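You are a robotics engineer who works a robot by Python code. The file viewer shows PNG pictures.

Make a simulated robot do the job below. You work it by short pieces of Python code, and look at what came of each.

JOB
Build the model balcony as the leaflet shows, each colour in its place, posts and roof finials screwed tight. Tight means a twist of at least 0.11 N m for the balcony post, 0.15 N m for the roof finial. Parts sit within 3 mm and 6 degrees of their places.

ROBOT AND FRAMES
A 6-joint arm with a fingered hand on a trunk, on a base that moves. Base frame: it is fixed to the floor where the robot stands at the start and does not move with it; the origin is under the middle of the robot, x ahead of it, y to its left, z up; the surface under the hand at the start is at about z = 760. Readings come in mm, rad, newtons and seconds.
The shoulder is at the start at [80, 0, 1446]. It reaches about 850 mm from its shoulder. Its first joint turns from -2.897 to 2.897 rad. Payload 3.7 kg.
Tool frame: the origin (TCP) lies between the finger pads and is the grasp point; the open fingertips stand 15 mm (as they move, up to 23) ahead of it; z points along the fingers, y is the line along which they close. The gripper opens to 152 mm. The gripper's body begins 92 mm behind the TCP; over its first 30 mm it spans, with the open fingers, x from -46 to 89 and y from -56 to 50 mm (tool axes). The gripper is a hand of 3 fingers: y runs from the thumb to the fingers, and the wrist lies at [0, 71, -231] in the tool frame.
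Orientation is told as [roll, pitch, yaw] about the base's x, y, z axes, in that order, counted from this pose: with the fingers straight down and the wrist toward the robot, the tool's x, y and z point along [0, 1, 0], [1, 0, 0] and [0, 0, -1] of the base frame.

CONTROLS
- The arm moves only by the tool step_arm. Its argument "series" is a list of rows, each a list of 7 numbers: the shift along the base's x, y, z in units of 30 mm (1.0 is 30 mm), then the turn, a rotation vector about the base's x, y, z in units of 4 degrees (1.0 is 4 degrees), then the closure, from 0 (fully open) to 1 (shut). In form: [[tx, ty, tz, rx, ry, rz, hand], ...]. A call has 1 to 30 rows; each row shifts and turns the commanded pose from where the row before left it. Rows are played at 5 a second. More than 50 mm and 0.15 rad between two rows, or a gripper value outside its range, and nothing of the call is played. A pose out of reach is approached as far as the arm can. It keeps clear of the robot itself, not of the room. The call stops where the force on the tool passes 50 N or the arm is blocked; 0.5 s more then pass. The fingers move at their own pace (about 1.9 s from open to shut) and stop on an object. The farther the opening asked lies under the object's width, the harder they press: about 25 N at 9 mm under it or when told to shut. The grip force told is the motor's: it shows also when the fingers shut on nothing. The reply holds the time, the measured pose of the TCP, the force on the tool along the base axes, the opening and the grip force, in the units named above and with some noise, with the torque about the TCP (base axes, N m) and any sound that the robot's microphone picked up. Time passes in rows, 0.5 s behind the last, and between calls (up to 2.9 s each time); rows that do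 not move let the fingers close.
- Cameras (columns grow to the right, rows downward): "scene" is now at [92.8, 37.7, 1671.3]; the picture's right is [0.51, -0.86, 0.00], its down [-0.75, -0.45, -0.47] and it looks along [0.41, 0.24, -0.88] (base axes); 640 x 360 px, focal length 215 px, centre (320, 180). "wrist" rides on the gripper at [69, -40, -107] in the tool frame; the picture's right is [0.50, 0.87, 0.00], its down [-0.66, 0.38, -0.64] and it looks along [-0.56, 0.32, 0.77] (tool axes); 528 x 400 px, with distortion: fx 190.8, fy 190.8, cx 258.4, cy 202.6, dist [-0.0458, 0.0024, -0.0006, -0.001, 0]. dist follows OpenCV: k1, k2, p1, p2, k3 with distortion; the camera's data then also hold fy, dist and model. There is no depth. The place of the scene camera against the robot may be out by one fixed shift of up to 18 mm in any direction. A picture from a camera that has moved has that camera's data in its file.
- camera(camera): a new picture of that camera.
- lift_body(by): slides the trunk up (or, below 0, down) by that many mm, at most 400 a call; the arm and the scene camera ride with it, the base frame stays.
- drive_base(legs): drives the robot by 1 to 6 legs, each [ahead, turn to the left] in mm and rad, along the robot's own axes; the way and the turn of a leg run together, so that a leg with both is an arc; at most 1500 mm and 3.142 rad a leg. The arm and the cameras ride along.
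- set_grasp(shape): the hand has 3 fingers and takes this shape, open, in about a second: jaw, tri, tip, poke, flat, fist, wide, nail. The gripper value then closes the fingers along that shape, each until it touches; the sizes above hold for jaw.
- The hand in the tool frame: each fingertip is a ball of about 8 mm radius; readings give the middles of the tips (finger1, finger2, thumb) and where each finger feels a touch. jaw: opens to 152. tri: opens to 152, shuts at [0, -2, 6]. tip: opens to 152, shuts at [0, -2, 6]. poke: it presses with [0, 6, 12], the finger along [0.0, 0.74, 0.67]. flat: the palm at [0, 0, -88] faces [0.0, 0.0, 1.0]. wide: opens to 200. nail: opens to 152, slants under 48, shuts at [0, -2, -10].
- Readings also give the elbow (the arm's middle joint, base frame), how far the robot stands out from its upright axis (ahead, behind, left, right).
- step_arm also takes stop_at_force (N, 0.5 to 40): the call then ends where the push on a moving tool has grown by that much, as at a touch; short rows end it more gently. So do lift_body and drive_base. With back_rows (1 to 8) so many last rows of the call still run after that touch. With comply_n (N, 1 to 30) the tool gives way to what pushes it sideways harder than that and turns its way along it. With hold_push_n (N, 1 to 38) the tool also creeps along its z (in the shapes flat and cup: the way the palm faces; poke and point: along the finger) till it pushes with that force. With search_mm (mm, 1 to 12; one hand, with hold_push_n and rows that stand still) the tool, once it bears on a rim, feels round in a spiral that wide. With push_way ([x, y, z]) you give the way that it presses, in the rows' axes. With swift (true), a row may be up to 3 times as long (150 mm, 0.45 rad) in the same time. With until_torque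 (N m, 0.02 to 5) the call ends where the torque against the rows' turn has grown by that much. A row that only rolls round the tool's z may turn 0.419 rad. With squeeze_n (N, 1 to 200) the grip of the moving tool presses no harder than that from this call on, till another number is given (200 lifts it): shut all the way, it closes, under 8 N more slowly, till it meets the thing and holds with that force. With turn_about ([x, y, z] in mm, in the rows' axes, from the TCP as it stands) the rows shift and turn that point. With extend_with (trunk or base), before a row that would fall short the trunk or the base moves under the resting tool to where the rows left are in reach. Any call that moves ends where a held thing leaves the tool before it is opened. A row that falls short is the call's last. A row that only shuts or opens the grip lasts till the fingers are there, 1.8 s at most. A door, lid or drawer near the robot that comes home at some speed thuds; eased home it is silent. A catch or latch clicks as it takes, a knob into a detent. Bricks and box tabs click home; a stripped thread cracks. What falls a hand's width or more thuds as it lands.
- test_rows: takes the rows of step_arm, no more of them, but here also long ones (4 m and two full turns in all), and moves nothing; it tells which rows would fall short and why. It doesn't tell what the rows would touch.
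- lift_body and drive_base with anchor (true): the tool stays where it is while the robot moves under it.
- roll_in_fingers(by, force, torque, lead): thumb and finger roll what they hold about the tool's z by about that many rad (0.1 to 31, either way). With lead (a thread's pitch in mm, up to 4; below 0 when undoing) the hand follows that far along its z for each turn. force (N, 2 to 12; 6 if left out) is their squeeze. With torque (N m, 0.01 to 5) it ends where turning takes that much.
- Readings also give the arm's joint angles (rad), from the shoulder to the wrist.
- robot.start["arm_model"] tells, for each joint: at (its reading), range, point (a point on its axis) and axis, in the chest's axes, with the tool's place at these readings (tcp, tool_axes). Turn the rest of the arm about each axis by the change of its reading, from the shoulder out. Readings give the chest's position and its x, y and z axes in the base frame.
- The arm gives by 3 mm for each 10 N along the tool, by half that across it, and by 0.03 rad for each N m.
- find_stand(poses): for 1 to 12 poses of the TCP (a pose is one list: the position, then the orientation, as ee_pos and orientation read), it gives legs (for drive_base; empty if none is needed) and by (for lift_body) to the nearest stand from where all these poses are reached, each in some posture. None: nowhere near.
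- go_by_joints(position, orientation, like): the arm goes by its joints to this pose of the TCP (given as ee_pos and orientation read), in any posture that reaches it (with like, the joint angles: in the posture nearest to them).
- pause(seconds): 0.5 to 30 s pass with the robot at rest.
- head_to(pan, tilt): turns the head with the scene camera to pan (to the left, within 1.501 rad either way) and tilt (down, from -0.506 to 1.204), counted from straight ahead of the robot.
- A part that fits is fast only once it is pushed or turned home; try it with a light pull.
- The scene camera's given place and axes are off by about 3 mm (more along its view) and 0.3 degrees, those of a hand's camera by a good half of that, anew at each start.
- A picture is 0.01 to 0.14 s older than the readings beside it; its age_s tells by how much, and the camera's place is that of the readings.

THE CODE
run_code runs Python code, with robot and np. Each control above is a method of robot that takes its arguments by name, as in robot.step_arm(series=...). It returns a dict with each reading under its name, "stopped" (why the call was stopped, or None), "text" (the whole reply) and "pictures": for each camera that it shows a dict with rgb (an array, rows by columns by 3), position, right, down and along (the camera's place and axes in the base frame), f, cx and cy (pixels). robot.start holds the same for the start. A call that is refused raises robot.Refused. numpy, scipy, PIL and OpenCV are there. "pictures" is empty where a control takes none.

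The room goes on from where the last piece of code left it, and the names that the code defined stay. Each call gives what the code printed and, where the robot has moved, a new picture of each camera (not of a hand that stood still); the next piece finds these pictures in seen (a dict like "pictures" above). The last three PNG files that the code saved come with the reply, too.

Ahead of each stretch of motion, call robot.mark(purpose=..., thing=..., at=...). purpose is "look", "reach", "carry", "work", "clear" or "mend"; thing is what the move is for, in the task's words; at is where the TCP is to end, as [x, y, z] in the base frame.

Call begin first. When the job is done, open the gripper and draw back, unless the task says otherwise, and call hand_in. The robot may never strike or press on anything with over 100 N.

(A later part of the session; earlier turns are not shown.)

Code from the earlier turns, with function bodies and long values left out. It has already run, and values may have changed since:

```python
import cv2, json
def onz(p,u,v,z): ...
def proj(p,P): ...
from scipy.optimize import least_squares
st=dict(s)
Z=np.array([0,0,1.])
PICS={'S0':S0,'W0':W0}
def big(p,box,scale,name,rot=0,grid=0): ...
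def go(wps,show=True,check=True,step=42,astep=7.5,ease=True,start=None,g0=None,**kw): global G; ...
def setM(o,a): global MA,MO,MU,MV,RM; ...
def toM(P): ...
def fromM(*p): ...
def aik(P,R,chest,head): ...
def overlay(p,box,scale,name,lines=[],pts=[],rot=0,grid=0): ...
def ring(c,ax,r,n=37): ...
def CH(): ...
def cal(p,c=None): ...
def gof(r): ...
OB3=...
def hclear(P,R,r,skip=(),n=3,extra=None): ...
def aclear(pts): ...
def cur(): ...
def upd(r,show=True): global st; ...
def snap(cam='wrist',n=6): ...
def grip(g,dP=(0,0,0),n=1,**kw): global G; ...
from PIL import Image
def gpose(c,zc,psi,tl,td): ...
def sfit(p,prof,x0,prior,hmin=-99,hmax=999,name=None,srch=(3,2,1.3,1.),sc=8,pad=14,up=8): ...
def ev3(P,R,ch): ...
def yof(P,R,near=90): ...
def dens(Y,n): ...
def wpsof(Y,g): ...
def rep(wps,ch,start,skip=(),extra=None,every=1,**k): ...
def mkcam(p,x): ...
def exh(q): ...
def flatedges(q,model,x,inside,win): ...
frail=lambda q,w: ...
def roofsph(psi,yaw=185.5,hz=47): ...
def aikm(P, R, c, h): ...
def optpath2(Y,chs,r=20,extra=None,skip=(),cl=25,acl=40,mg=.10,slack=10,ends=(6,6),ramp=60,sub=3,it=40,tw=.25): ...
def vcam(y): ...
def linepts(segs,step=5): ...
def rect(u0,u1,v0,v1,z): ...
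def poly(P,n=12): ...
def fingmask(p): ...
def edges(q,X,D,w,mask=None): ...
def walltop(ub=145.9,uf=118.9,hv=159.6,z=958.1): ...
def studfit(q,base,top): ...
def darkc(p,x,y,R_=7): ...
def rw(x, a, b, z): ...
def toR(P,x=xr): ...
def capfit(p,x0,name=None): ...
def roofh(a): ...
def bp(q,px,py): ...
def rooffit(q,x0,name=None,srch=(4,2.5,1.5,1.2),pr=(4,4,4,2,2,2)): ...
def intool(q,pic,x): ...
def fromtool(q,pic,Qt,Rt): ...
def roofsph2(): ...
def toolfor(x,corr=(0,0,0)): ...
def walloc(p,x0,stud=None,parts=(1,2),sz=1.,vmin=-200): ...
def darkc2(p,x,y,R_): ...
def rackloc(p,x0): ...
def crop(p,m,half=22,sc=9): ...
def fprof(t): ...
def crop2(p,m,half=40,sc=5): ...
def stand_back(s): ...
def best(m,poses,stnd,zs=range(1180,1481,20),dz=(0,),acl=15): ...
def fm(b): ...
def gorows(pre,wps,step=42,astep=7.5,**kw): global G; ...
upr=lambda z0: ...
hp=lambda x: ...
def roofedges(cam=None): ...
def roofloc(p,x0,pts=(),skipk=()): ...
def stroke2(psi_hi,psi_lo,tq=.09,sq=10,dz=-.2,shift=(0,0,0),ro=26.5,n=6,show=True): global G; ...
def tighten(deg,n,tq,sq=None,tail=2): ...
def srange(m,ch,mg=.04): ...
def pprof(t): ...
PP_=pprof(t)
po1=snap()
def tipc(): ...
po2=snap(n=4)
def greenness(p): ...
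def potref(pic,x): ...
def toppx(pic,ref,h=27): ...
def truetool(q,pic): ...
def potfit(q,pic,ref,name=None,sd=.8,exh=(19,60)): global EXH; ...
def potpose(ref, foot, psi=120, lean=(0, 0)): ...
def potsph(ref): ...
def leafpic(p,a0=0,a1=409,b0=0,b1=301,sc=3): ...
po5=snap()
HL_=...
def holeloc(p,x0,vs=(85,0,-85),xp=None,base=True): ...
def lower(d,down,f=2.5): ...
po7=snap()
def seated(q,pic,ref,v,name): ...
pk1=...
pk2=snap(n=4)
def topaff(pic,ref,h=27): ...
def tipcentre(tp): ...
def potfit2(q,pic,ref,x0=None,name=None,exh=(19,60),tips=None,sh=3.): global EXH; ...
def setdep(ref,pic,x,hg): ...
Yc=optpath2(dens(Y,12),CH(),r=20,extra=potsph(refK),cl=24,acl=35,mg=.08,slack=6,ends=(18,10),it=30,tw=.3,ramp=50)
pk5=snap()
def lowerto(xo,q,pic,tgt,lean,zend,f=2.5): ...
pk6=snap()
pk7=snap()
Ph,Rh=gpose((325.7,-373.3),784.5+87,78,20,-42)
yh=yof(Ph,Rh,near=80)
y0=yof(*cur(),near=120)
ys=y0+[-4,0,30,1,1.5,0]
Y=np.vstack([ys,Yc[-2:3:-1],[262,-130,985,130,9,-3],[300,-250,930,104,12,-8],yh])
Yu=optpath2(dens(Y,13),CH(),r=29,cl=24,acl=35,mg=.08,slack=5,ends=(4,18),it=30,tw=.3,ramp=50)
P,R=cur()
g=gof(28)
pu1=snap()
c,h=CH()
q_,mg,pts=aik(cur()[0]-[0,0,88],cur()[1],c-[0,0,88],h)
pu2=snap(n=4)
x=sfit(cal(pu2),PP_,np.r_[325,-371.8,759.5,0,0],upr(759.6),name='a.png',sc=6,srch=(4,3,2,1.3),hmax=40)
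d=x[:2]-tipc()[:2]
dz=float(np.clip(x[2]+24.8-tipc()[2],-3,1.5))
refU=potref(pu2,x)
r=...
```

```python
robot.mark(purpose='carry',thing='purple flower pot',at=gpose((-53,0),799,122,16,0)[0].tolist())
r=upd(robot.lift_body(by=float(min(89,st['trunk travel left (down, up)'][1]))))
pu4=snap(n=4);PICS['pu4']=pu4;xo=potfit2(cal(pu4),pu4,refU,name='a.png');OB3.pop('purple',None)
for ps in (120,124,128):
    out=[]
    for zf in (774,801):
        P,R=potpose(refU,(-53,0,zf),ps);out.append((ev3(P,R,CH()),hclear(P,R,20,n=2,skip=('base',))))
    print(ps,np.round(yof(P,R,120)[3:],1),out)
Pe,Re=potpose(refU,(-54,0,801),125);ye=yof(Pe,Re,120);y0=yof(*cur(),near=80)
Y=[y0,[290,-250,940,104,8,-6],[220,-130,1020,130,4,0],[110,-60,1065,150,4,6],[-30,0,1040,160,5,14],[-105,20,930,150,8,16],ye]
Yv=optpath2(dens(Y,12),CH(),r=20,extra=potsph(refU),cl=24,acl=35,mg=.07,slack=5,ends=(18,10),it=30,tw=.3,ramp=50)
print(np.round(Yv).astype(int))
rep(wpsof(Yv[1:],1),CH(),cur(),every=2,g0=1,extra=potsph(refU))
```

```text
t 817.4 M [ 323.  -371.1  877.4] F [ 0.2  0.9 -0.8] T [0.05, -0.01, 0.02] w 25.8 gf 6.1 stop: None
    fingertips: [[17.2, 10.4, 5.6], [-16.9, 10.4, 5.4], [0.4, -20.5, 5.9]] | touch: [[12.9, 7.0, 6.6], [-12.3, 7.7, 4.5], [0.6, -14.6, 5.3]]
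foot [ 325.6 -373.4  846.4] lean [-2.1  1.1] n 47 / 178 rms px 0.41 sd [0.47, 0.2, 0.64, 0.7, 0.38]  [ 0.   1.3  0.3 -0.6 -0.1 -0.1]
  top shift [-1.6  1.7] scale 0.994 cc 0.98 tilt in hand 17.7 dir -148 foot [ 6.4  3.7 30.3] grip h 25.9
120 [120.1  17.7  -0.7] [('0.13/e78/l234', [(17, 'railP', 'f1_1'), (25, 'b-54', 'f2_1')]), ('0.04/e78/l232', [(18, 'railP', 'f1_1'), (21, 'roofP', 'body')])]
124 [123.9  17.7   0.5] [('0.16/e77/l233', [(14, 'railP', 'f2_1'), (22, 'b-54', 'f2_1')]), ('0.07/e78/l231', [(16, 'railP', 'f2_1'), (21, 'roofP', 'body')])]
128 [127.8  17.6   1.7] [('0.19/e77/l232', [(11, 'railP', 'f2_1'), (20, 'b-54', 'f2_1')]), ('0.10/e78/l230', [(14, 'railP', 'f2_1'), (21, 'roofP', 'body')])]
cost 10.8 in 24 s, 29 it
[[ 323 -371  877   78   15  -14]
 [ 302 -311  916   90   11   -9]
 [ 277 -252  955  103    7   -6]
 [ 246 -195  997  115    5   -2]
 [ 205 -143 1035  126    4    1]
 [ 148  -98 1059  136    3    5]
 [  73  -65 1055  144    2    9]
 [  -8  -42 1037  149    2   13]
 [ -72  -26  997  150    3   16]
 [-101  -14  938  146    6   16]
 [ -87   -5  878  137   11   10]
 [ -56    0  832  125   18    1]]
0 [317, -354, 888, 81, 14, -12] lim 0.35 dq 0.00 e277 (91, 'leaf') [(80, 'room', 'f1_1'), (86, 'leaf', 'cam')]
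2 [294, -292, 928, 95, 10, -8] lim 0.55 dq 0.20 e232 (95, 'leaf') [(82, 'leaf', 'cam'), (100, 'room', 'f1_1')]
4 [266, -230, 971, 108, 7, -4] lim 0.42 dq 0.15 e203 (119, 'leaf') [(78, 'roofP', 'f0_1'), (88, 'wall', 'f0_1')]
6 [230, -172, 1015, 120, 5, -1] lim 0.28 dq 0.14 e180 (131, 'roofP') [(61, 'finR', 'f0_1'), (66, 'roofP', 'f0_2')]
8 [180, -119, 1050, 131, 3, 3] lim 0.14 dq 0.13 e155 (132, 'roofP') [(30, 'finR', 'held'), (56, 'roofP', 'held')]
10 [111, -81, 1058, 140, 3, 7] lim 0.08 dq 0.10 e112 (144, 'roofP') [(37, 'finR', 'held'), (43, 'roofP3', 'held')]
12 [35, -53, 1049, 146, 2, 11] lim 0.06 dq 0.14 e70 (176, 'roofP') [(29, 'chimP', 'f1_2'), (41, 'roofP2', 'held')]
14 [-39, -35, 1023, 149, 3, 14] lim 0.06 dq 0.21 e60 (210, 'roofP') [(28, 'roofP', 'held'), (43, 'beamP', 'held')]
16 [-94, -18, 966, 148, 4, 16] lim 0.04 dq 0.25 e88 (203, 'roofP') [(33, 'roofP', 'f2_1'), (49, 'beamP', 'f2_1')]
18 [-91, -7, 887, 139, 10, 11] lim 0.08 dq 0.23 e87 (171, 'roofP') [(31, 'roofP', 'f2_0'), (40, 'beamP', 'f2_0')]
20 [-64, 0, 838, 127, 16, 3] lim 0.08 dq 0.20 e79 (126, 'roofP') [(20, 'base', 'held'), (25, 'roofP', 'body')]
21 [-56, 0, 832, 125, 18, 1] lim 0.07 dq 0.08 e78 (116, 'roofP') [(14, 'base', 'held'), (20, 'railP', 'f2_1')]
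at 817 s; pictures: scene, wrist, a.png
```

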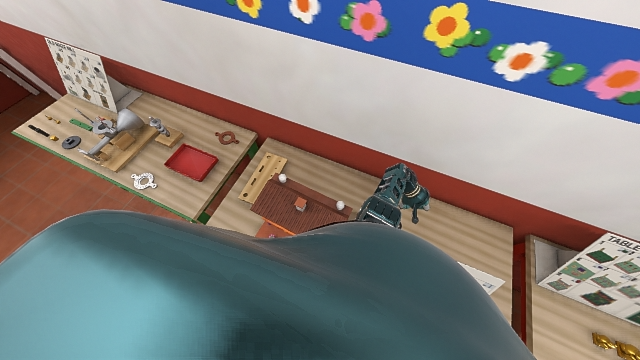

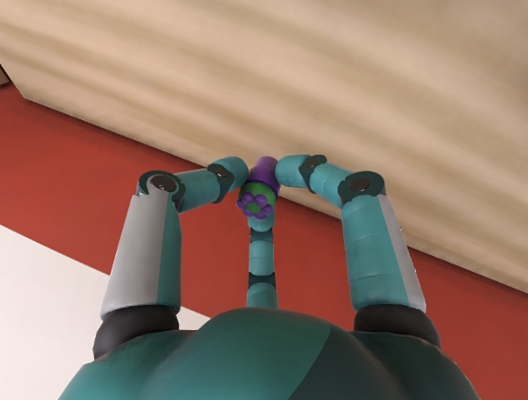

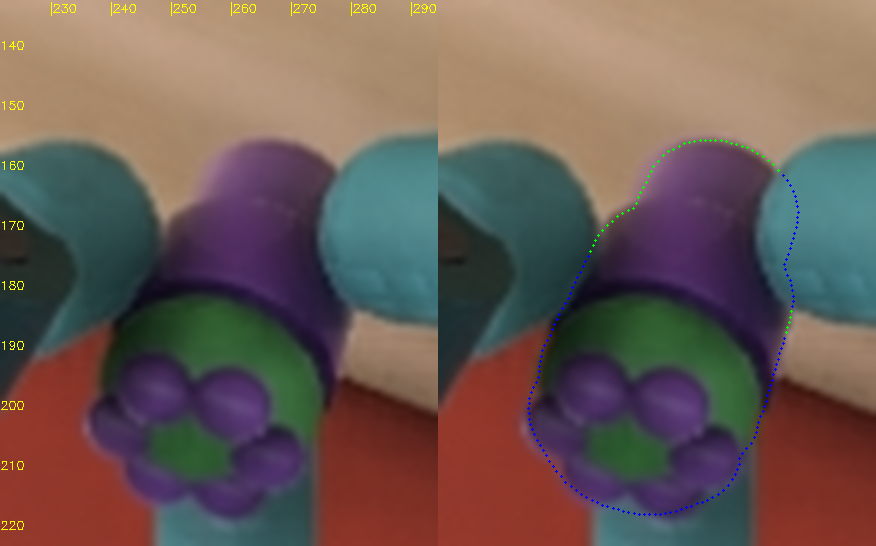

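```python
r=go(wpsof(Yv[1:],1),step=38,astep=7)
if r:
    pu5=snap();PICS['pu5']=pu5
    q=mkcam(pu5,np.array([1.5,-1,-1,0,0,0.]));overlay(q,(0,0,528,400),2.2,'a.png',HL_[:3],grid=40)
```

```text
t 822.7 M [-55.8   0.3 832.9] F [ 0.4 -0.1  0.1] T [0.01, 0.04, 0.01] w 24.8 gf 5.7 stop: None
    fingertips: [[17.2, 10.4, 5.6], [-16.9, 10.4, 5.4], [0.1, -19.5, 5.9]] | touch: [[12.0, 6.8, 7.2], [-12.3, 8.2, 5.5], [-1.4, -12.8, 5.4]]
at 823 s; pictures: scene, wrist, a.png
```

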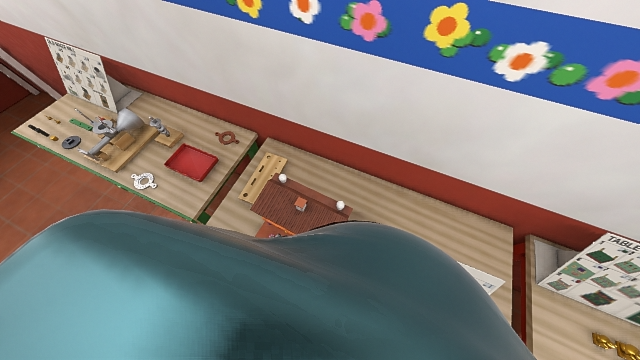

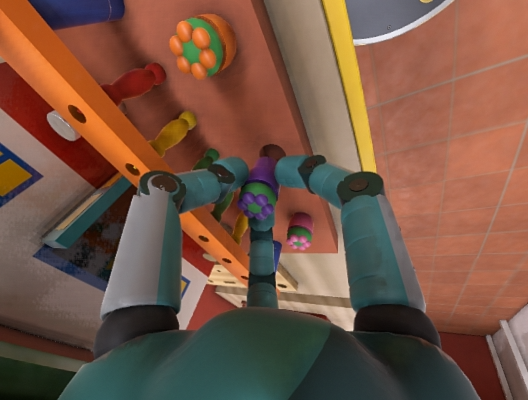

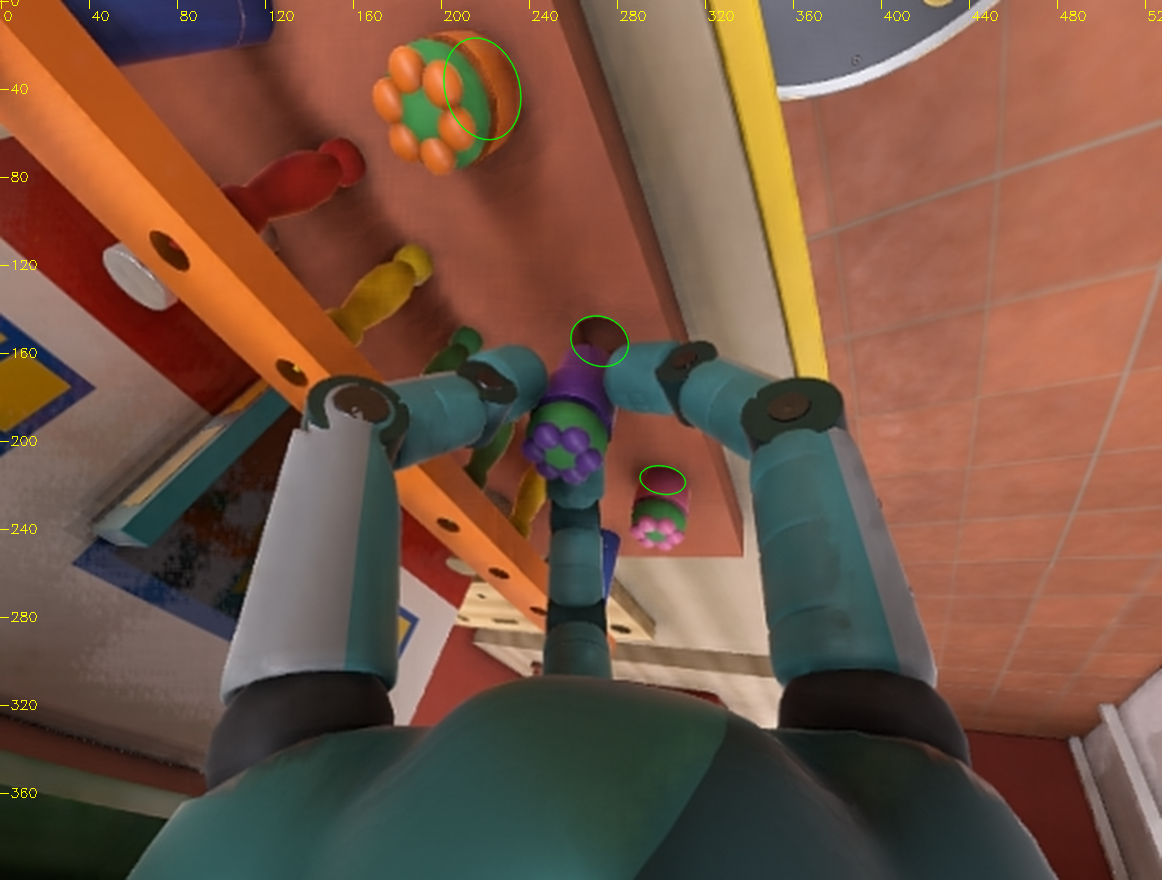

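```python
def basepts(uf,vl,zb=785.5):
    X=[fromM(uf,v,zb) for v in np.arange(-150,156,5.)]+[fromM(u,vl,zb) for u in np.arange(-76,-14,3.)];n1=len(np.arange(-150,156,5.))
    return np.array(X),np.array([RM[:,1]]*n1+[RM[:,0]]*(len(X)-n1)),np.r_[np.zeros(n1),np.ones(len(X)-n1)].astype(int)
E_=[]
for pic,vs,x0 in((po5,(85,0,-85),[.4,-1.2,0,0,0,0]),(pk5,(85,0),[1.4,-.5,-1.5,0,0,0])):
    q=holeloc(pic,np.array(x0,float),vs=vs);X,D,K=basepts(-80,159.6);tg,N,ok=edges(q,X,D,3,fingmask(pic));Mx=np.array([toM(onz(q,*t_,785.5)) for t_ in tg])
    E_.append((np.median(Mx[ok&(K==0),0]),np.median(Mx[ok&(K==1),1])));print(E_[-1],(ok&(K==0)).sum(),(ok&(K==1)).sum(),np.round(np.percentile(Mx[ok&(K==0),0],[20,80]),1))
UF,VL=np.mean(E_,0)
def holeloc2(p,x0,vs=(0,)):
    X,D,K=basepts(UF,VL);X,D,K=list(X),list(D),list(K)
    for v in vs:
        for t in np.linspace(0,2*np.pi,48,endpoint=False):n=np.array([np.cos(t),np.sin(t),0]);X.append(fromM(np.array([-53,v,785.5])+11.5*n));D.append(RM@[-n[1],n[0],0]);K.append(2)
    X,D,K=np.array(X),np.array(D),np.array(K);mk=fingmask(p);x=np.array(x0,float)
    m2=np.zeros(mk.shape,np.uint8);cv2.fillPoly(m2,[np.array([[252,163],[257,154],[268,153],[282,159],[284,222],[234,222],[234,185]])],1);cv2.rectangle(m2,(284,208),(316,252),1,-1);mk|=m2>0;wt=np.array([1.5,1.,.5])[K]
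    for w in (3,2,1.2):
        q=mkcam(p,x);tg,N,ok=edges(q,X,D,w,mk)
        def f(x):
            q=mkcam(p,x);return np.r_[((proj(q,X[ok])-tg[ok])*N[ok]).sum(1)/wt[ok],(x[:3]-x0[:3])/[3,3,1.2],x[3:6]/.12]
        o=least_squares(f,x,loss='soft_l1',f_scale=.8);x=o.x
    print('corr',np.round(x,2).tolist(),{int(k):(int((K[ok]==k).sum()),round(float((o.fun[:ok.sum()]*wt[ok])[K[ok]==k].mean()),2)) for k in np.unique(K[ok])},'sd',np.round(np.sqrt(np.diag(np.linalg.inv(o.jac.T@o.jac))),2).tolist())
    q=mkcam(p,x);q['corr']=x[:3];q['x']=x;return q
qh=holeloc2(pu5,np.array([1.4,-.8,-1.2,0,0,0]));overlay(qh,(230,125,305,225),8,'b.png',HL_[:3],grid=10)
xo=potfit2(qh,pu5,refU,name='a.png',exh=(17,60));print(toM(truetool(qh,pu5)[0]),toM(cur()[0]))
```

```text
corr [0.46, -1.25, -0.05, -0.02, -0.07, 0.11] {85: (48, -0.12, 0.15), 0: (48, -0.07, 0.1), -85: (23, 0.03, 0.13)} sd [0.54, 0.31, 0.56, 0.11, 0.14, 0.13]
(np.float64(-79.91047010258814), np.float64(159.91760128924926)) 27 15 [-80.  -79.8]
corr [1.48, -0.51, -1.62, -0.01, -0.03, 0.12] {85: (22, 0.09, 0.15), 0: (48, 0.08, 0.1)} sd [0.42, 0.37, 0.4, 0.12, 0.12, 0.14]
(np.float64(-79.91597519382171), np.float64(159.2957004300305)) 22 17 [-80.  -79.8]
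corr [1.66, -1.36, -1.29, -0.02, -0.02, 0.06] {0: (38, -0.15), 1: (19, 0.05), 2: (21, 0.01)} sd [0.41, 0.31, 0.63, 0.11, 0.11, 0.13]
foot [-52.3   0.1 801.5] lean [-2.9  1.1] n 41 / 177 rms px 0.34 sd [0.51, 0.45, 0.97, 0.58, 0.74]  [-0.4  0.8  0.5 -3.1  0.   0. ]
  top shift [-0.6  1.7] scale 0.962 cc 0.97 tilt in hand 14.9 dir -152 foot [ 5.3  2.9 31.2] grip h 26.5
[-56.1   0.4 833. ] [-55.8   0.3 832.9]
at 823 s; pictures: b.png, a.png
```

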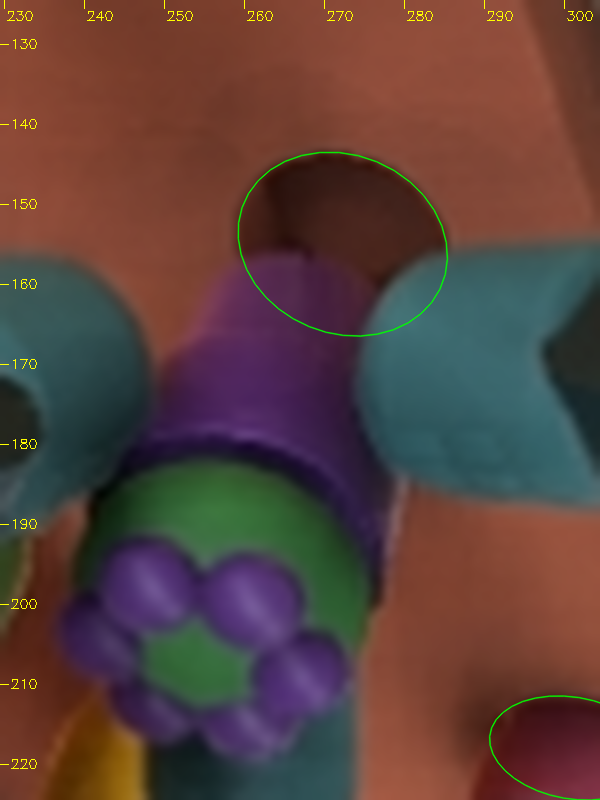

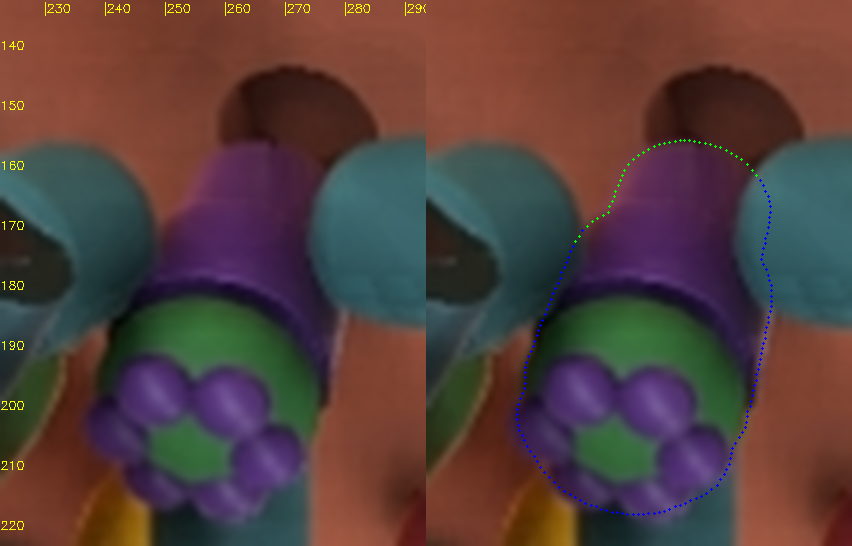

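```python
xo2=xo+[-.4,-.4,.7,0,0]
r=lowerto(xo2,qh,pu5,(-52.9,0),(-1,0.3),770.5)
pu6=snap();PICS['pu6']=pu6
qh6=holeloc2(pu6,qh['x'],vs=());overlay(qh6,(220,125,330,275),6,'b.png',HL_[:3],grid=10);print(topaff(pu6,refU));Pt,Rt=truetool(qh6,pu6);print('foot',toM(Pt+Rt@refU['foot']))
```

```text
first row [ 0.8 -0.2 -2.9] [125.   15.8   1.8] [(14, 'railP', 'f2_1'), (17, 'roofP', 'body')] 0.10/e79/l230 0.20/e78/l232
t 825.1 M [-56.1  -0.2 807.5] F [-0.7 -0.4  0.5] T [0.01, 0.04, -0.01] w 25.6 gf 7.0 stop: stopped in row 10: the force on the tool changed by as much as was asked; the commanded pose now lies on the row's line, as far along as the tool got
    fingertips: [[17.2, 10.4, 5.6], [-16.9, 10.4, 5.4], [0.4, -18.8, 5.0]] | touch: [[13.0, 7.0, 8.2], [-13.3, 8.0, 4.9], [-0.8, -12.9, 4.8]] | stopped in row 10: the force on the tool changed by as much as was asked; the commanded pose now lies on the row's line, as far along as the tool got
corr [1.7, -1.32, -1.27, -0.01, -0.05, 0.05] {0: (37, -0.06), 1: (21, 0.03)} sd [0.47, 2.09, 0.95, 0.11, 0.13, 0.12]
([[0.9900000095367432, 0.07999999821186066], [-0.08799999952316284, 1.0130000114440918]], array([-0.7,  2.2]), 0.989)
foot [-53.4   0.1 776.2]
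at 825 s; pictures: scene, wrist, b.png
```

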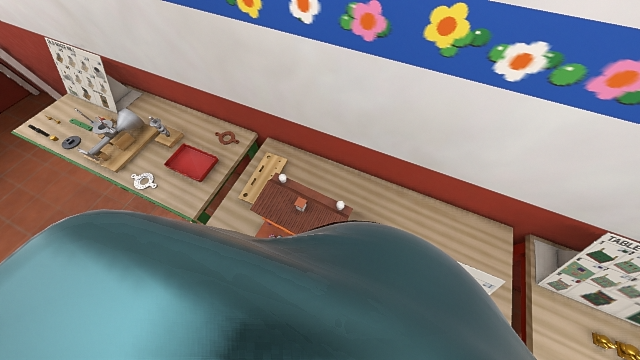

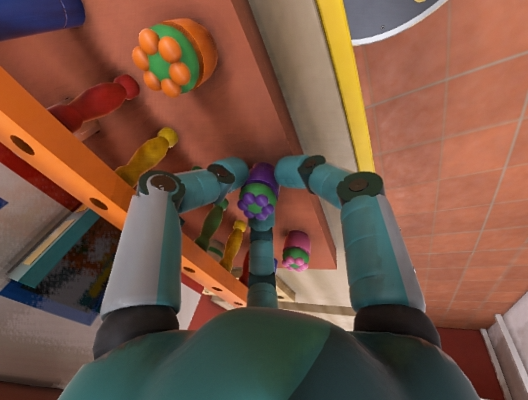

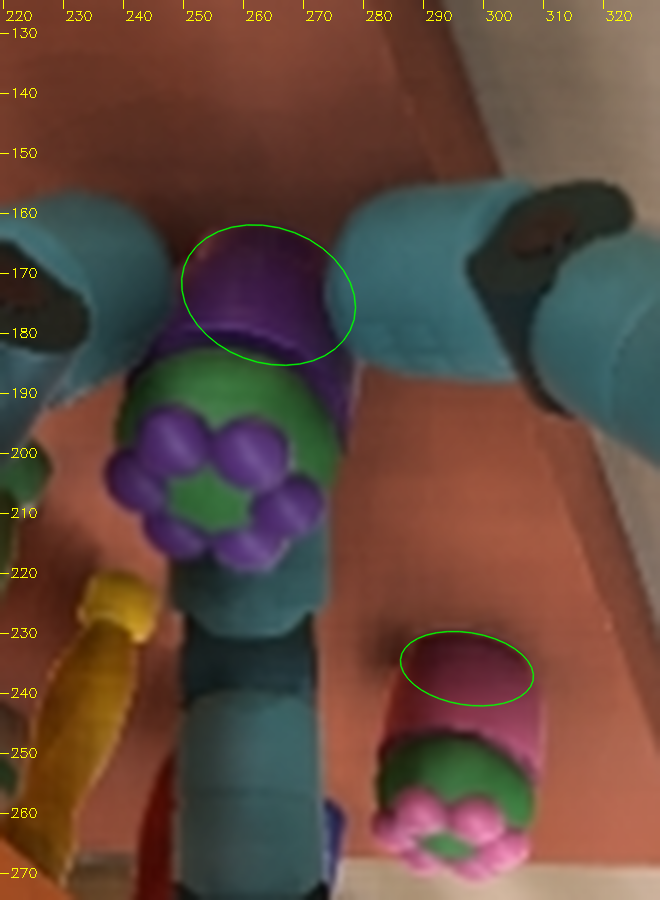

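```python
robot.mark(purpose='clear',thing='purple flower pot',at=(cur()[0]+[0,0,32]).tolist())
g=gof(27.5)
r=upd(robot.step_arm(series=[[0,0,1.4/30,0,0,0,g],[0,0,2.2/30,0,0,0,g]]));G=g
pu7=snap();PICS['pu7']=pu7
qh7=holeloc2(pu7,qh6['x'],vs=());seated(qh7,pu7,refU,0,'a.png')
for v,nm in((-85,'b.png'),(85,'c.png')):
    x=sfit(qh7,PP_,np.r_[-53,v,773,0,0],lambda x:[(x[0]+53)/.6,(x[1]-v)/.6,x[3]/.01,x[4]/.01],hmin=15,name=nm,sc=6,srch=(4,3,2,1.3))
x=sfit(qh7,PP_,np.r_[-53,0,773,0,0],lambda x:[(x[0]+53)/.6,(x[1])/.6,x[3]/.01,x[4]/.01],hmin=15,srch=(4,3,2,1.3))
```

```text
t 826.0 M [-55.9  -0.5 810.8] F [-0.5  0.5  0.3] T [-0.02, -0.02, -0.03] w 31.7 gf 0.0 stop: None
    fingertips: [[20.3, 10.8, 6.7], [-19.7, 12.1, 5.9], [-0.4, -22.9, 5.4]]
corr [2.14, -0.89, -1.11, -0.02, -0.04, 0.02] {0: (39, -0.04), 1: (20, 0.06)} sd [0.45, 2.11, 0.98, 0.12, 0.12, 0.11]
side offset at top 0.4, foot z 774.6 cc 0.97
foot [-54.  -84.8 775.8] lean [1.1 0.1] n 157 / 261 rms px 0.67 sd [0.3, 0.12, 0.29, 0.8, 0.24] prior [-1.7, 0.3, 2.0, 0.2]
Traceback (most recent call last):
  File "code344", line 7, in <module>
    x=sfit(qh7,PP_,np.r_[-53,v,773,0,0],lambda x:[(x[0]+53)/.6,(x[1]-v)/.6,x[3]/.01,x[4]/.01],hmin=15,name=nm,sc=6,srch=(4,3,2,1.3))
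  File "code147", line 15, in sfit
    a=np.ascontiguousarray(cv2.resize(p['rgb'][bx[1]:bx[3],bx[0]:bx[2]],None,fx=sc,fy=sc,interpolation=cv2.INTER_LANCZOS4));a0=a.copy()
                           ~~~~~~~~~~^^^^^^^^^^^^^^^^^^^^^^^^^^^^^^^^^^^^^^^^^^^^^^^^^^^^^^^^^^^^^^^^^^^^^^^^^^^^^^^^^^^^^
cv2.error: OpenCV(4.12.0) /io/opencv/modules/imgproc/src/resize.cpp:4208: error: (-215:Assertion failed) !ssize.empty() in function 'resize'
at 826 s; pictures: scene, wrist, a.png
```

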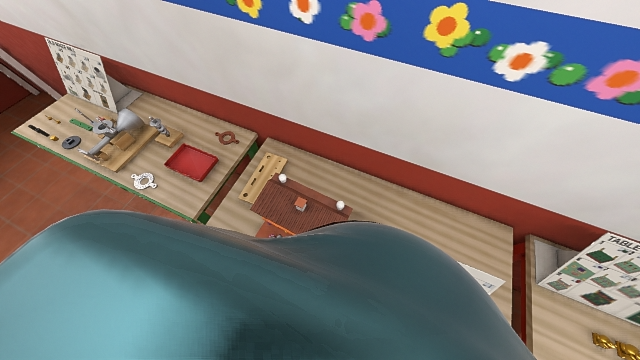

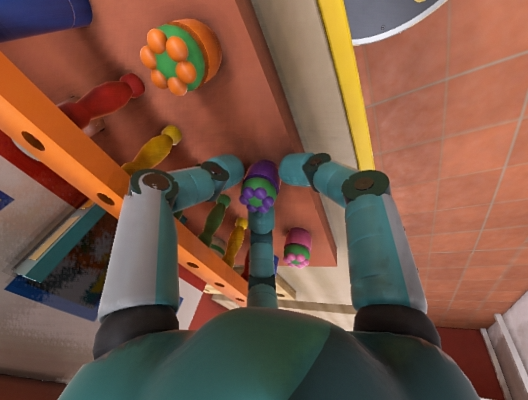

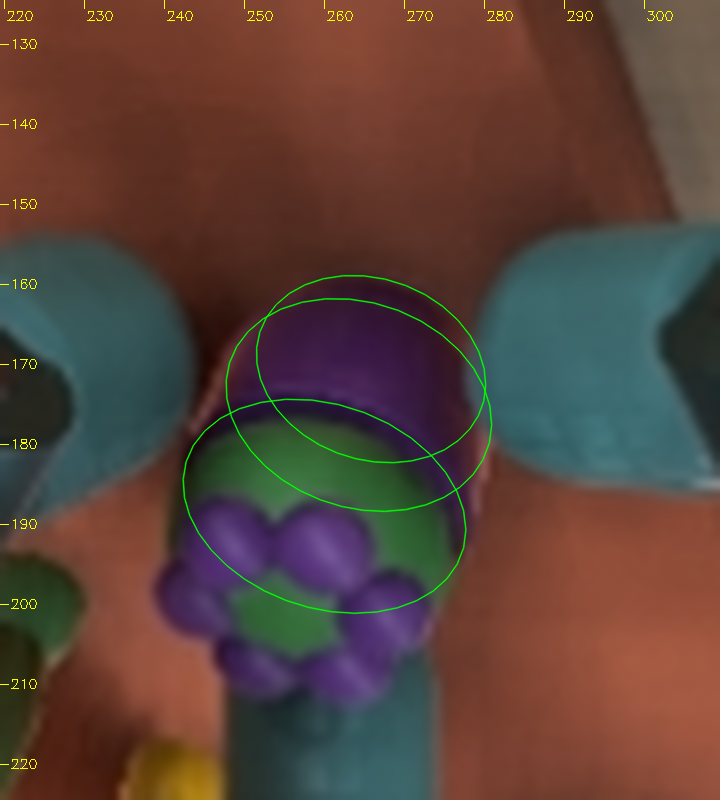

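```python
def rays_win(q,c,h,ss=2):
    xs=(np.arange(2*h*ss)+.5)/ss-.5+int(c[0])-h;ys=(np.arange(2*h*ss)+.5)/ss-.5+int(c[1])-h;XX,YY=np.meshgrid(xs,ys)
    Km=np.array([[q['f'],0,q['cx']],[0,q.get('fy',q['f']),q['cy']],[0,0,1.]]);u=cv2.undistortPointsIter(np.c_[XX.ravel(),YY.ravel()][:,None],Km,np.array(q['dist']),None,None,(3,50,1e-9))[:,0]
    d=q['along']+u[:,:1]*q['right']+u[:,1:]*q['down'];d/=np.linalg.norm(d,axis=1)[:,None];return toM(q['position']),d@RM,(int(c[0])-h,int(c[1])-h,h,ss)
def hit(o,d,c,rad):
    oo=(o-c)/rad;dd=d/rad;a=(dd*dd).sum(1);b=dd@oo;disc=b*b-a*(oo@oo-1);return np.where(disc>0,(-b-np.sqrt(np.abs(disc)))/a,1e9)
def render(RW,pose,s):
    o,d,(x0,y0,h,ss)=RW;F_=np.array(pose[:3]);tg=hit(o,d,F_+[0,0,s[0]],np.array([s[1],s[1],s[2]]));tb=np.full(len(d),1e9)
    for k in range(6):a=np.radians(pose[3]+60*k);tb=np.minimum(tb,hit(o,d,F_+[s[3]*np.cos(a),s[3]*np.sin(a),s[4]],np.array([s[5],s[5],s[6]])))
    z=o[2]+tg*d[:,2]-F_[2];m=((tg<tb)&(z>s[7])).reshape(2*h*ss,2*h*ss).astype(np.float32)
    return cv2.GaussianBlur(cv2.resize(m,(2*h,2*h),interpolation=cv2.INTER_AREA),(0,0),1.0)
def obs(q,m):
    c=proj(q,fromM(m[0],m[1],m[2]+38))[0];h=int(14*190/((fromM(m[0],m[1],m[2]+38)-q['position'])@q['along'])*1.35+6);RW=rays_win(q,c,h,3);x0,y0=RW[2][:2]
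    a=np.pad(q['rgb'],((60,60),(60,60),(0,0)),mode='edge')[y0+60:y0+60+2*h,x0+60:x0+60+2*h].astype(np.float32)+6
    g=((a[...,1]-np.maximum(a[...,0],a[...,2]))/a[...,1]>.07).astype(np.float32);return RW,cv2.GaussianBlur(g,(0,0),1.0)
def fitp(O,pose,s,free_s=False):
    def f(z):
        return np.concatenate([(render(RW,z[:4],z[4:] if free_s else s)-g).ravel() for RW,g in O])
    best=min((((render(O[0][0],[*pose[:3],ph],s)-O[0][1])**2).sum(),ph) for ph in range(0,60,5))[1];z=np.r_[pose[:3],best,s if free_s else []];st_=np.r_[.3,.3,.3,2,[.25]*(len(z)-4)]
    for it in range(12):
        r0=f(z);J=np.array([(f(z+st_*e)-f(z-st_*e))/2 for e in np.eye(len(z))]).T
        if free_s:J[:,2]=0
        z=z-st_*np.clip(np.linalg.solve(J.T@J+.05*np.eye(len(z)),J.T@r0),-4,4)
    return z,float(np.sqrt((f(z)**2).mean()))
SP=np.array([35,12.3,8,8,42,4,3.6,31.])
tabl={'orange':([po2,po1],(-81,220.7,759.5)),'pink':([pk2,pk1],(384.4,-285.5,759.5)),'purple':([pu2,pu1],(324.8,-372.6,759.5))}
SH={}
for nm,(ps_,m) in tabl.items():
    z,e=fitp([obs(cal(ps_[0]),m)],m,SP,True);SH[nm]=z[4:];print(nm,np.round(z,1),round(e,3))
SP=np.mean(list(SH.values()),0);print(np.round(SP,1))
q5=holeloc(po5,np.array([.4,-1.2,0,0,0,0]));z,e=fitp([obs(cal(po2),tabl['orange'][1])],tabl['orange'][1],SP);RW,g=obs(cal(po2),tabl['orange'][1]);print(np.round(z,1),e)
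Image.fromarray(cv2.resize((np.dstack([render(RW,z,SP),g,g])*255).astype(np.uint8),None,fx=8,fy=8)).save('a.png')
```

```text
orange [-81.3 221.8 759.5   7.1  34.8  12.5   8.8   8.   41.3   4.8   3.8  30.2] 0.019
pink [ 384.  -285.7  759.5   32.4   35.9   12.2    8.7    8.1   42.6    4.8    3.6   31.5] 0.035
purple [ 325.2 -373.4  759.5   44.9   34.1   12.6    9.6    8.3   41.8    4.5    3.4   31.9] 0.028
[34.9 12.4  9.   8.1 41.9  4.7  3.6 31.2]
corr [0.46, -1.25, -0.05, -0.02, -0.07, 0.11] {85: (48, -0.12, 0.15), 0: (48, -0.07, 0.1), -85: (23, 0.03, 0.13)} sd [0.54, 0.31, 0.56, 0.11, 0.14, 0.13]
[-81.3 221.9 759.    7.1] 0.02581387385725975
at 826 s; pictures: a.png
```

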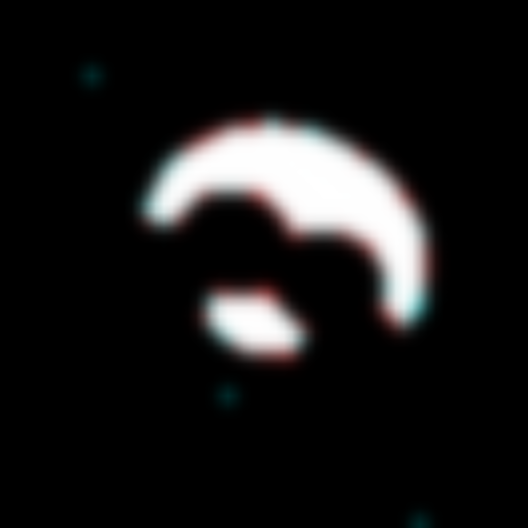

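```python
qo7=holeloc(po7,np.array([1.,-1.7,-.4,0,0,0]),vs=(85,0));qk7=holeloc2(pk7,np.array([2,-1,-1.6,0,0,0]),vs=(0,))
zo,e=fitp([obs(qo7,(-53,-85,773)),obs(qh,(-53,-85,773))],(-53,-85,773),SP);print('orange',np.round(zo,1),round(e,3))
zk,e=fitp([obs(qk7,(-53,85,773)),obs(qh,(-53,85,773))],(-53,85,773),SP);print('pink',np.round(zk,1),round(e,3))
# re-locate the present picture on the two neighbours and the base edge
x=qh7['x'].copy()
def fc(x):
    q=mkcam(pu7,x);out=[]
    for z_,O in zip((zo,zk),O7):
        RW=O[0];RW2=(toM(q['position']),RW[1],RW[2]);out.append((render(RW2,z_,SP)-O[1]).ravel())
    return np.concatenate(out)
O7=[obs(qh7,zo[:3]),obs(qh7,zk[:3])]
for it in range(8):
    r0=fc(x);J=np.array([(fc(x+np.r_[.3*e,0,0,0])-fc(x-np.r_[.3*e,0,0,0]))/.6 for e in np.eye(3)]).T;x[:3]-=np.linalg.solve(J.T@J+.3*np.eye(3),J.T@r0)
print(np.round(x,2),np.round(qh7['x'],2));q7=mkcam(pu7,x)
zu,e=fitp([obs(q7,(-53,0,773))],(-53,0,773),SP);print('purple single view',np.round(zu,1),round(e,3),'ray',np.round((zu[:2]-toM(q7['position'])[:2])/(toM(q7['position'])[2]-zu[2]-38),2))
```

```text
corr [1.0, -1.81, -0.32, -0.01, -0.01, 0.03] {85: (48, -0.09, 0.11), 0: (48, 0.02, 0.1)} sd [0.56, 0.75, 0.74, 0.11, 0.11, 0.11]
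corr [1.97, -1.1, -1.18, -0.1, 0.0, 0.11] {0: (24, -0.07), 1: (5, 0.72), 2: (48, 0.06)} sd [0.35, 0.42, 0.41, 0.19, 0.11, 0.15]
orange [-52.1 -85.4 774.7  16.7] 0.048
pink [-54.3  84.1 775.4  43.6] 0.066
[ 2.1 -1.4 -1.1 -0.  -0.   0. ] [ 2.1 -0.9 -1.1 -0.  -0.   0. ]
purple single view [-52.6  -0.3 774.9  43.4] 0.097 ray [0.7 0.9]
at 826 s; pictures: none, as the robot has not moved
```

```python
qk6=holeloc2(pk6,np.array([2,-1,-1.6,0,0,0]),vs=(0,))
pb=dict(qk6);pb['rgb']=np.clip(qk6['rgb'].astype(float)*2.4,0,255).astype(np.uint8)
overlay(pb,(165,18,222,82),14,'a.png',[ring(fromM(-53,0,785.5),Z,11.5)]+[ring(fromM(-53,0,785.5-d),Z,11.5,73)[k:k+2] for d in(10,12,14) for k in range(0,72,4)],grid=10)
big(pb,(165,18,222,82),14,'b.png',grid=10)
```

```text
corr [2.0, -1.52, -2.27, -0.07, 0.01, 0.08] {0: (23, -0.01), 1: (5, 0.51), 2: (48, 0.07)} sd [0.31, 0.34, 0.38, 0.14, 0.11, 0.13]
at 826 s; pictures: a.png, b.png
```

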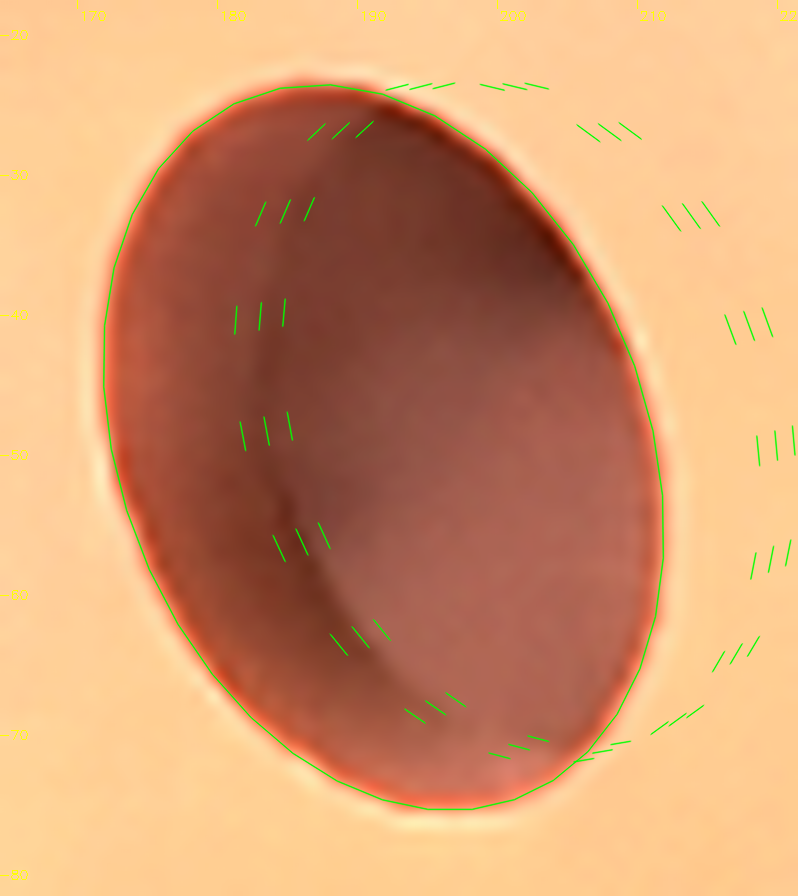

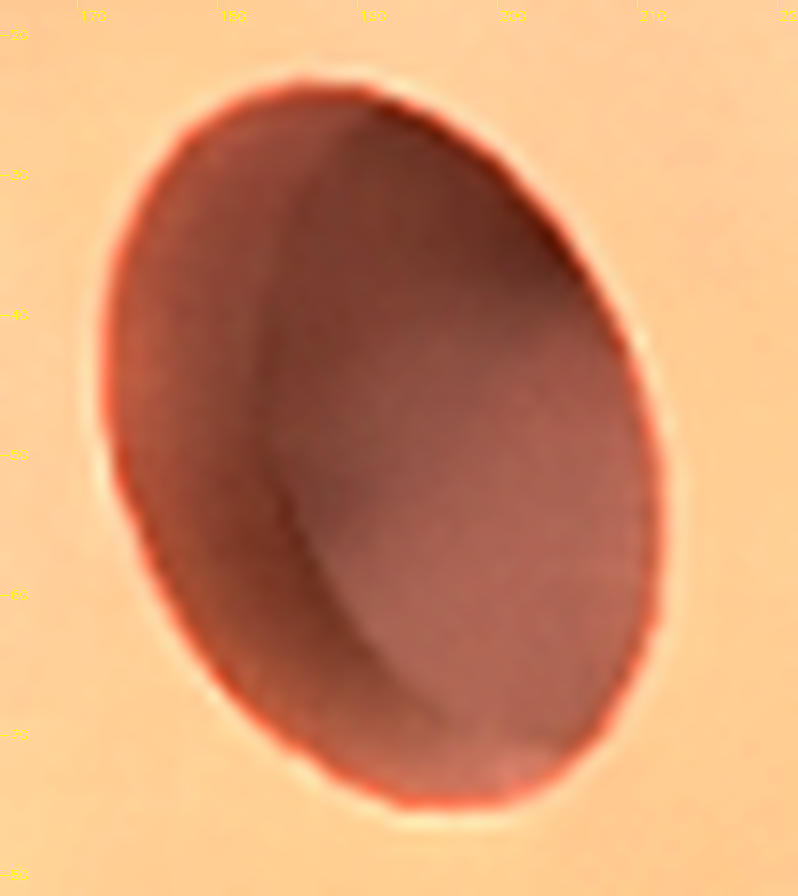

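```python
OB3['purpleP']=('c',(-53,0),13.2,773,822)
y0=yof(*cur(),near=120);Yz=np.array([y0+[0,0,13,0,0,0],y0+[-4,0,30,2,0,1],y0+[-16,0,46,6,-1,4]])
rep(wpsof(Yz,gof(28.5)),CH(),cur(),g0=gof(28),step=20)
robot.mark(purpose='clear',thing='model balcony',at=fromM(Yz[-1,0]-220,13,Yz[-1,2]).tolist())
r=go(wpsof(Yz,gof(28.5)),step=20)
if r and not r['stopped']:
    pz1=snap();PICS['pz1']=pz1
    r=upd(robot.drive_base(legs=[[-220,0]]))
    pz2=snap();PICS['pz2']=pz2;sz=snap('scene')
    big(pz2,(0,0,528,400),2.2,'a.png',rot=180);big(sz,(215,120,420,245),6,'b.png')
```

```text
0 [-56, -1, 820, 125, 16, 2] lim 0.13 dq 0.00 e79 (107, 'roofP') [(6, 'purpleP', 'f1_2'), (11, 'railP', 'f2_1')]
1 [-58, -1, 837, 126, 16, 3] lim 0.09 dq 0.10 e79 (118, 'roofP') [(10, 'purpleP', 'f0_2'), (13, 'railP', 'f2_1')]
2 [-66, -1, 851, 129, 15, 5] lim 0.07 dq 0.11 e80 (134, 'roofP') [(20, 'purpleP', 'f2_2'), (21, 'railP', 'f2_2')]
3 [-72, -1, 857, 131, 15, 6] lim 0.07 dq 0.05 e81 (143, 'roofP') [(24, 'purpleP', 'f2_2'), (27, 'railP', 'f2_2')]
t 827.4 M [-72.1  -1.9 854.8] F [0.4 0.7 0.3] T [0.0, 0.0, 0.0] w 39.9 gf 0.0 stop: None
    fingertips: [[25.0, 13.6, 6.7], [-24.8, 14.8, 5.9], [-0.6, -28.4, 5.8]]
t 829.6 M [-292.7   13.6  855.3] F [ 0.5  0.4 -1. ] T [-0.02, 0.01, 0.04] w 39.9 gf 0.0 stop: None
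    fingertips: [[25.0, 13.6, 6.7], [-24.8, 14.8, 5.9], [-0.6, -28.4, 5.8]]
at 830 s; pictures: scene, wrist, a.png, b.png
```

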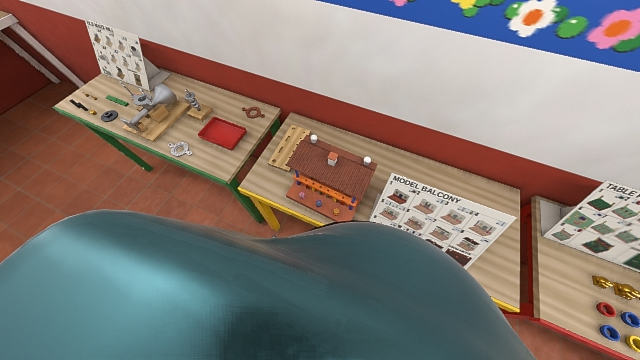

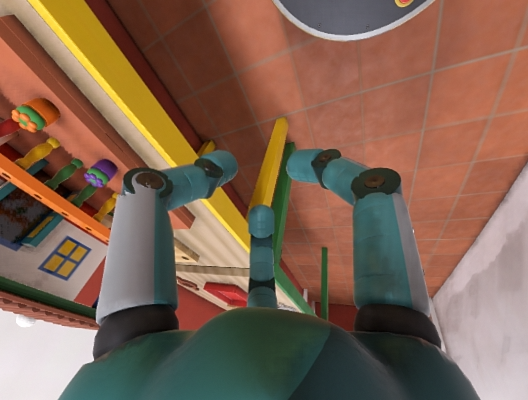

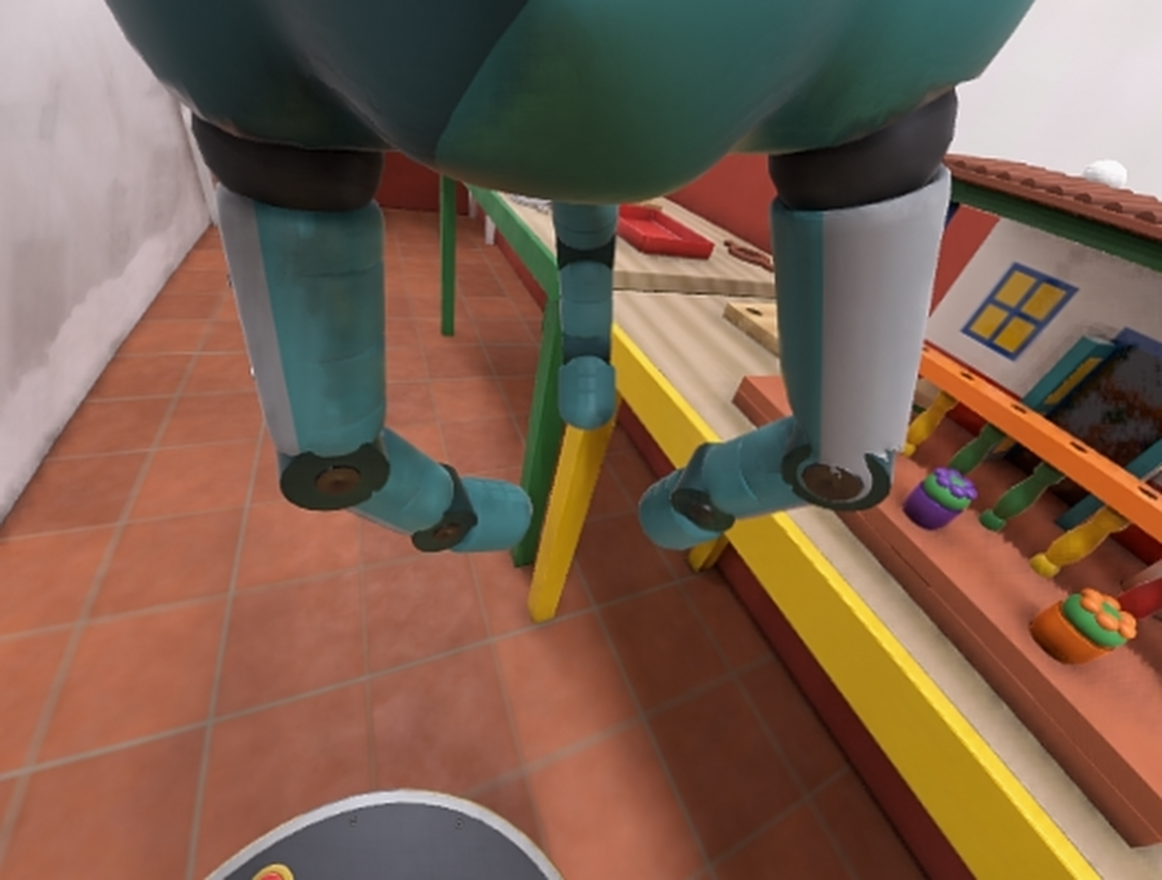

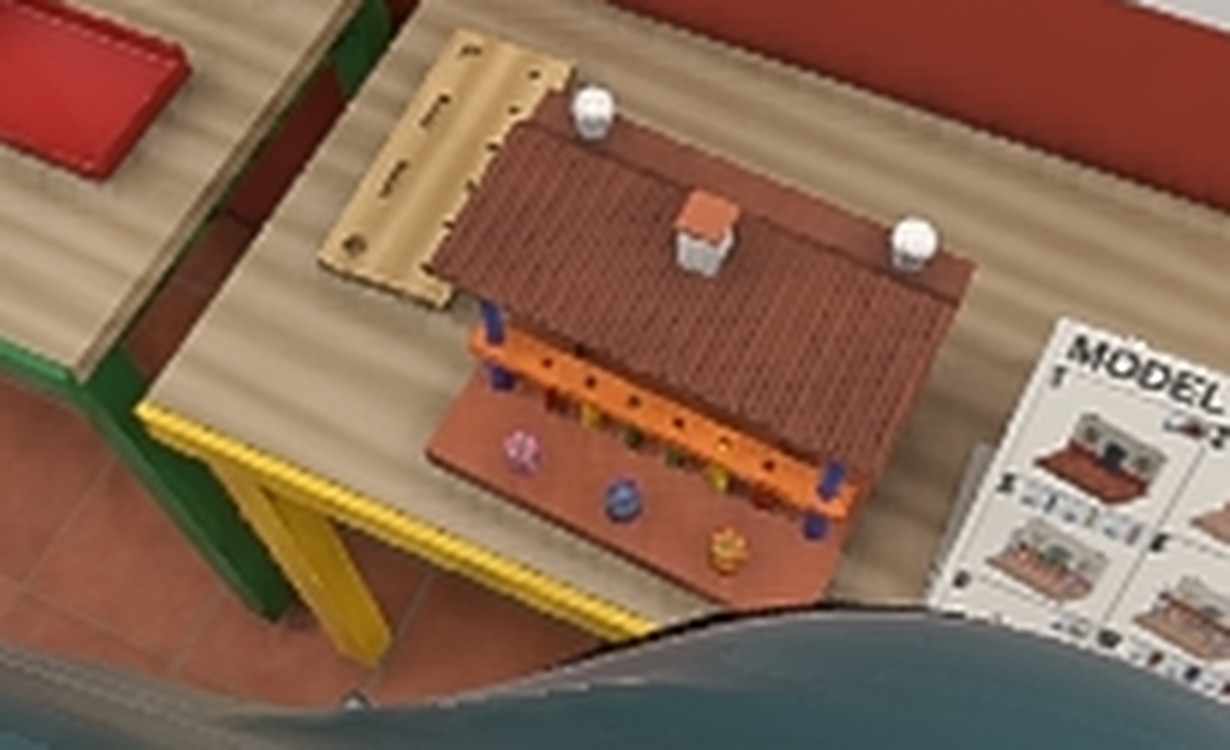

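```python
print(hclear(*cur(),84,n=2))
r=grip(0.,n=0)
pz3=snap()
def look_at(p,tgt,f=620,W=1100,H=760,name='a.png',lines=()):
    o=p['position'];z=fromM(tgt)-o;z/=np.linalg.norm(z);xv=np.cross(z,Z);xv/=np.linalg.norm(xv);yv=np.cross(z,xv)
    XX,YY=np.meshgrid((np.arange(W)-W/2)/f,(np.arange(H)-H/2)/f);D=z+XX.reshape(-1,1)*xv+YY.reshape(-1,1)*yv;uv=proj(p,o+100*D).astype(np.float32);uv[(D@p['along'])<.3]=-9;uv=uv.reshape(H,W,2)
    Image.fromarray(cv2.remap(p['rgb'],uv[...,0],uv[...,1],cv2.INTER_CUBIC)).save(name)
look_at(pz2,(0,0,870),f=1100,name='a.png');look_at(pz3,(0,30,870),f=1100,name='b.png')
```

```text
[(137, 'table', 'f2_2'), (164, 'base', 'f2_2')]
t 831.5 M [-292.5   13.6  855.3] F [-0.1  0.9 -0.7] T [0.03, -0.03, -0.06] w 150.9 gf 0.1 stop: None
    mean force: [0.27, 0.14, 0.11] | fingertips: [[72.8, 41.8, 5.6], [-72.8, 42.2, 5.9], [0.4, -84.9, 6.3]]
at 831 s; pictures: scene, wrist, a.png, b.png
```

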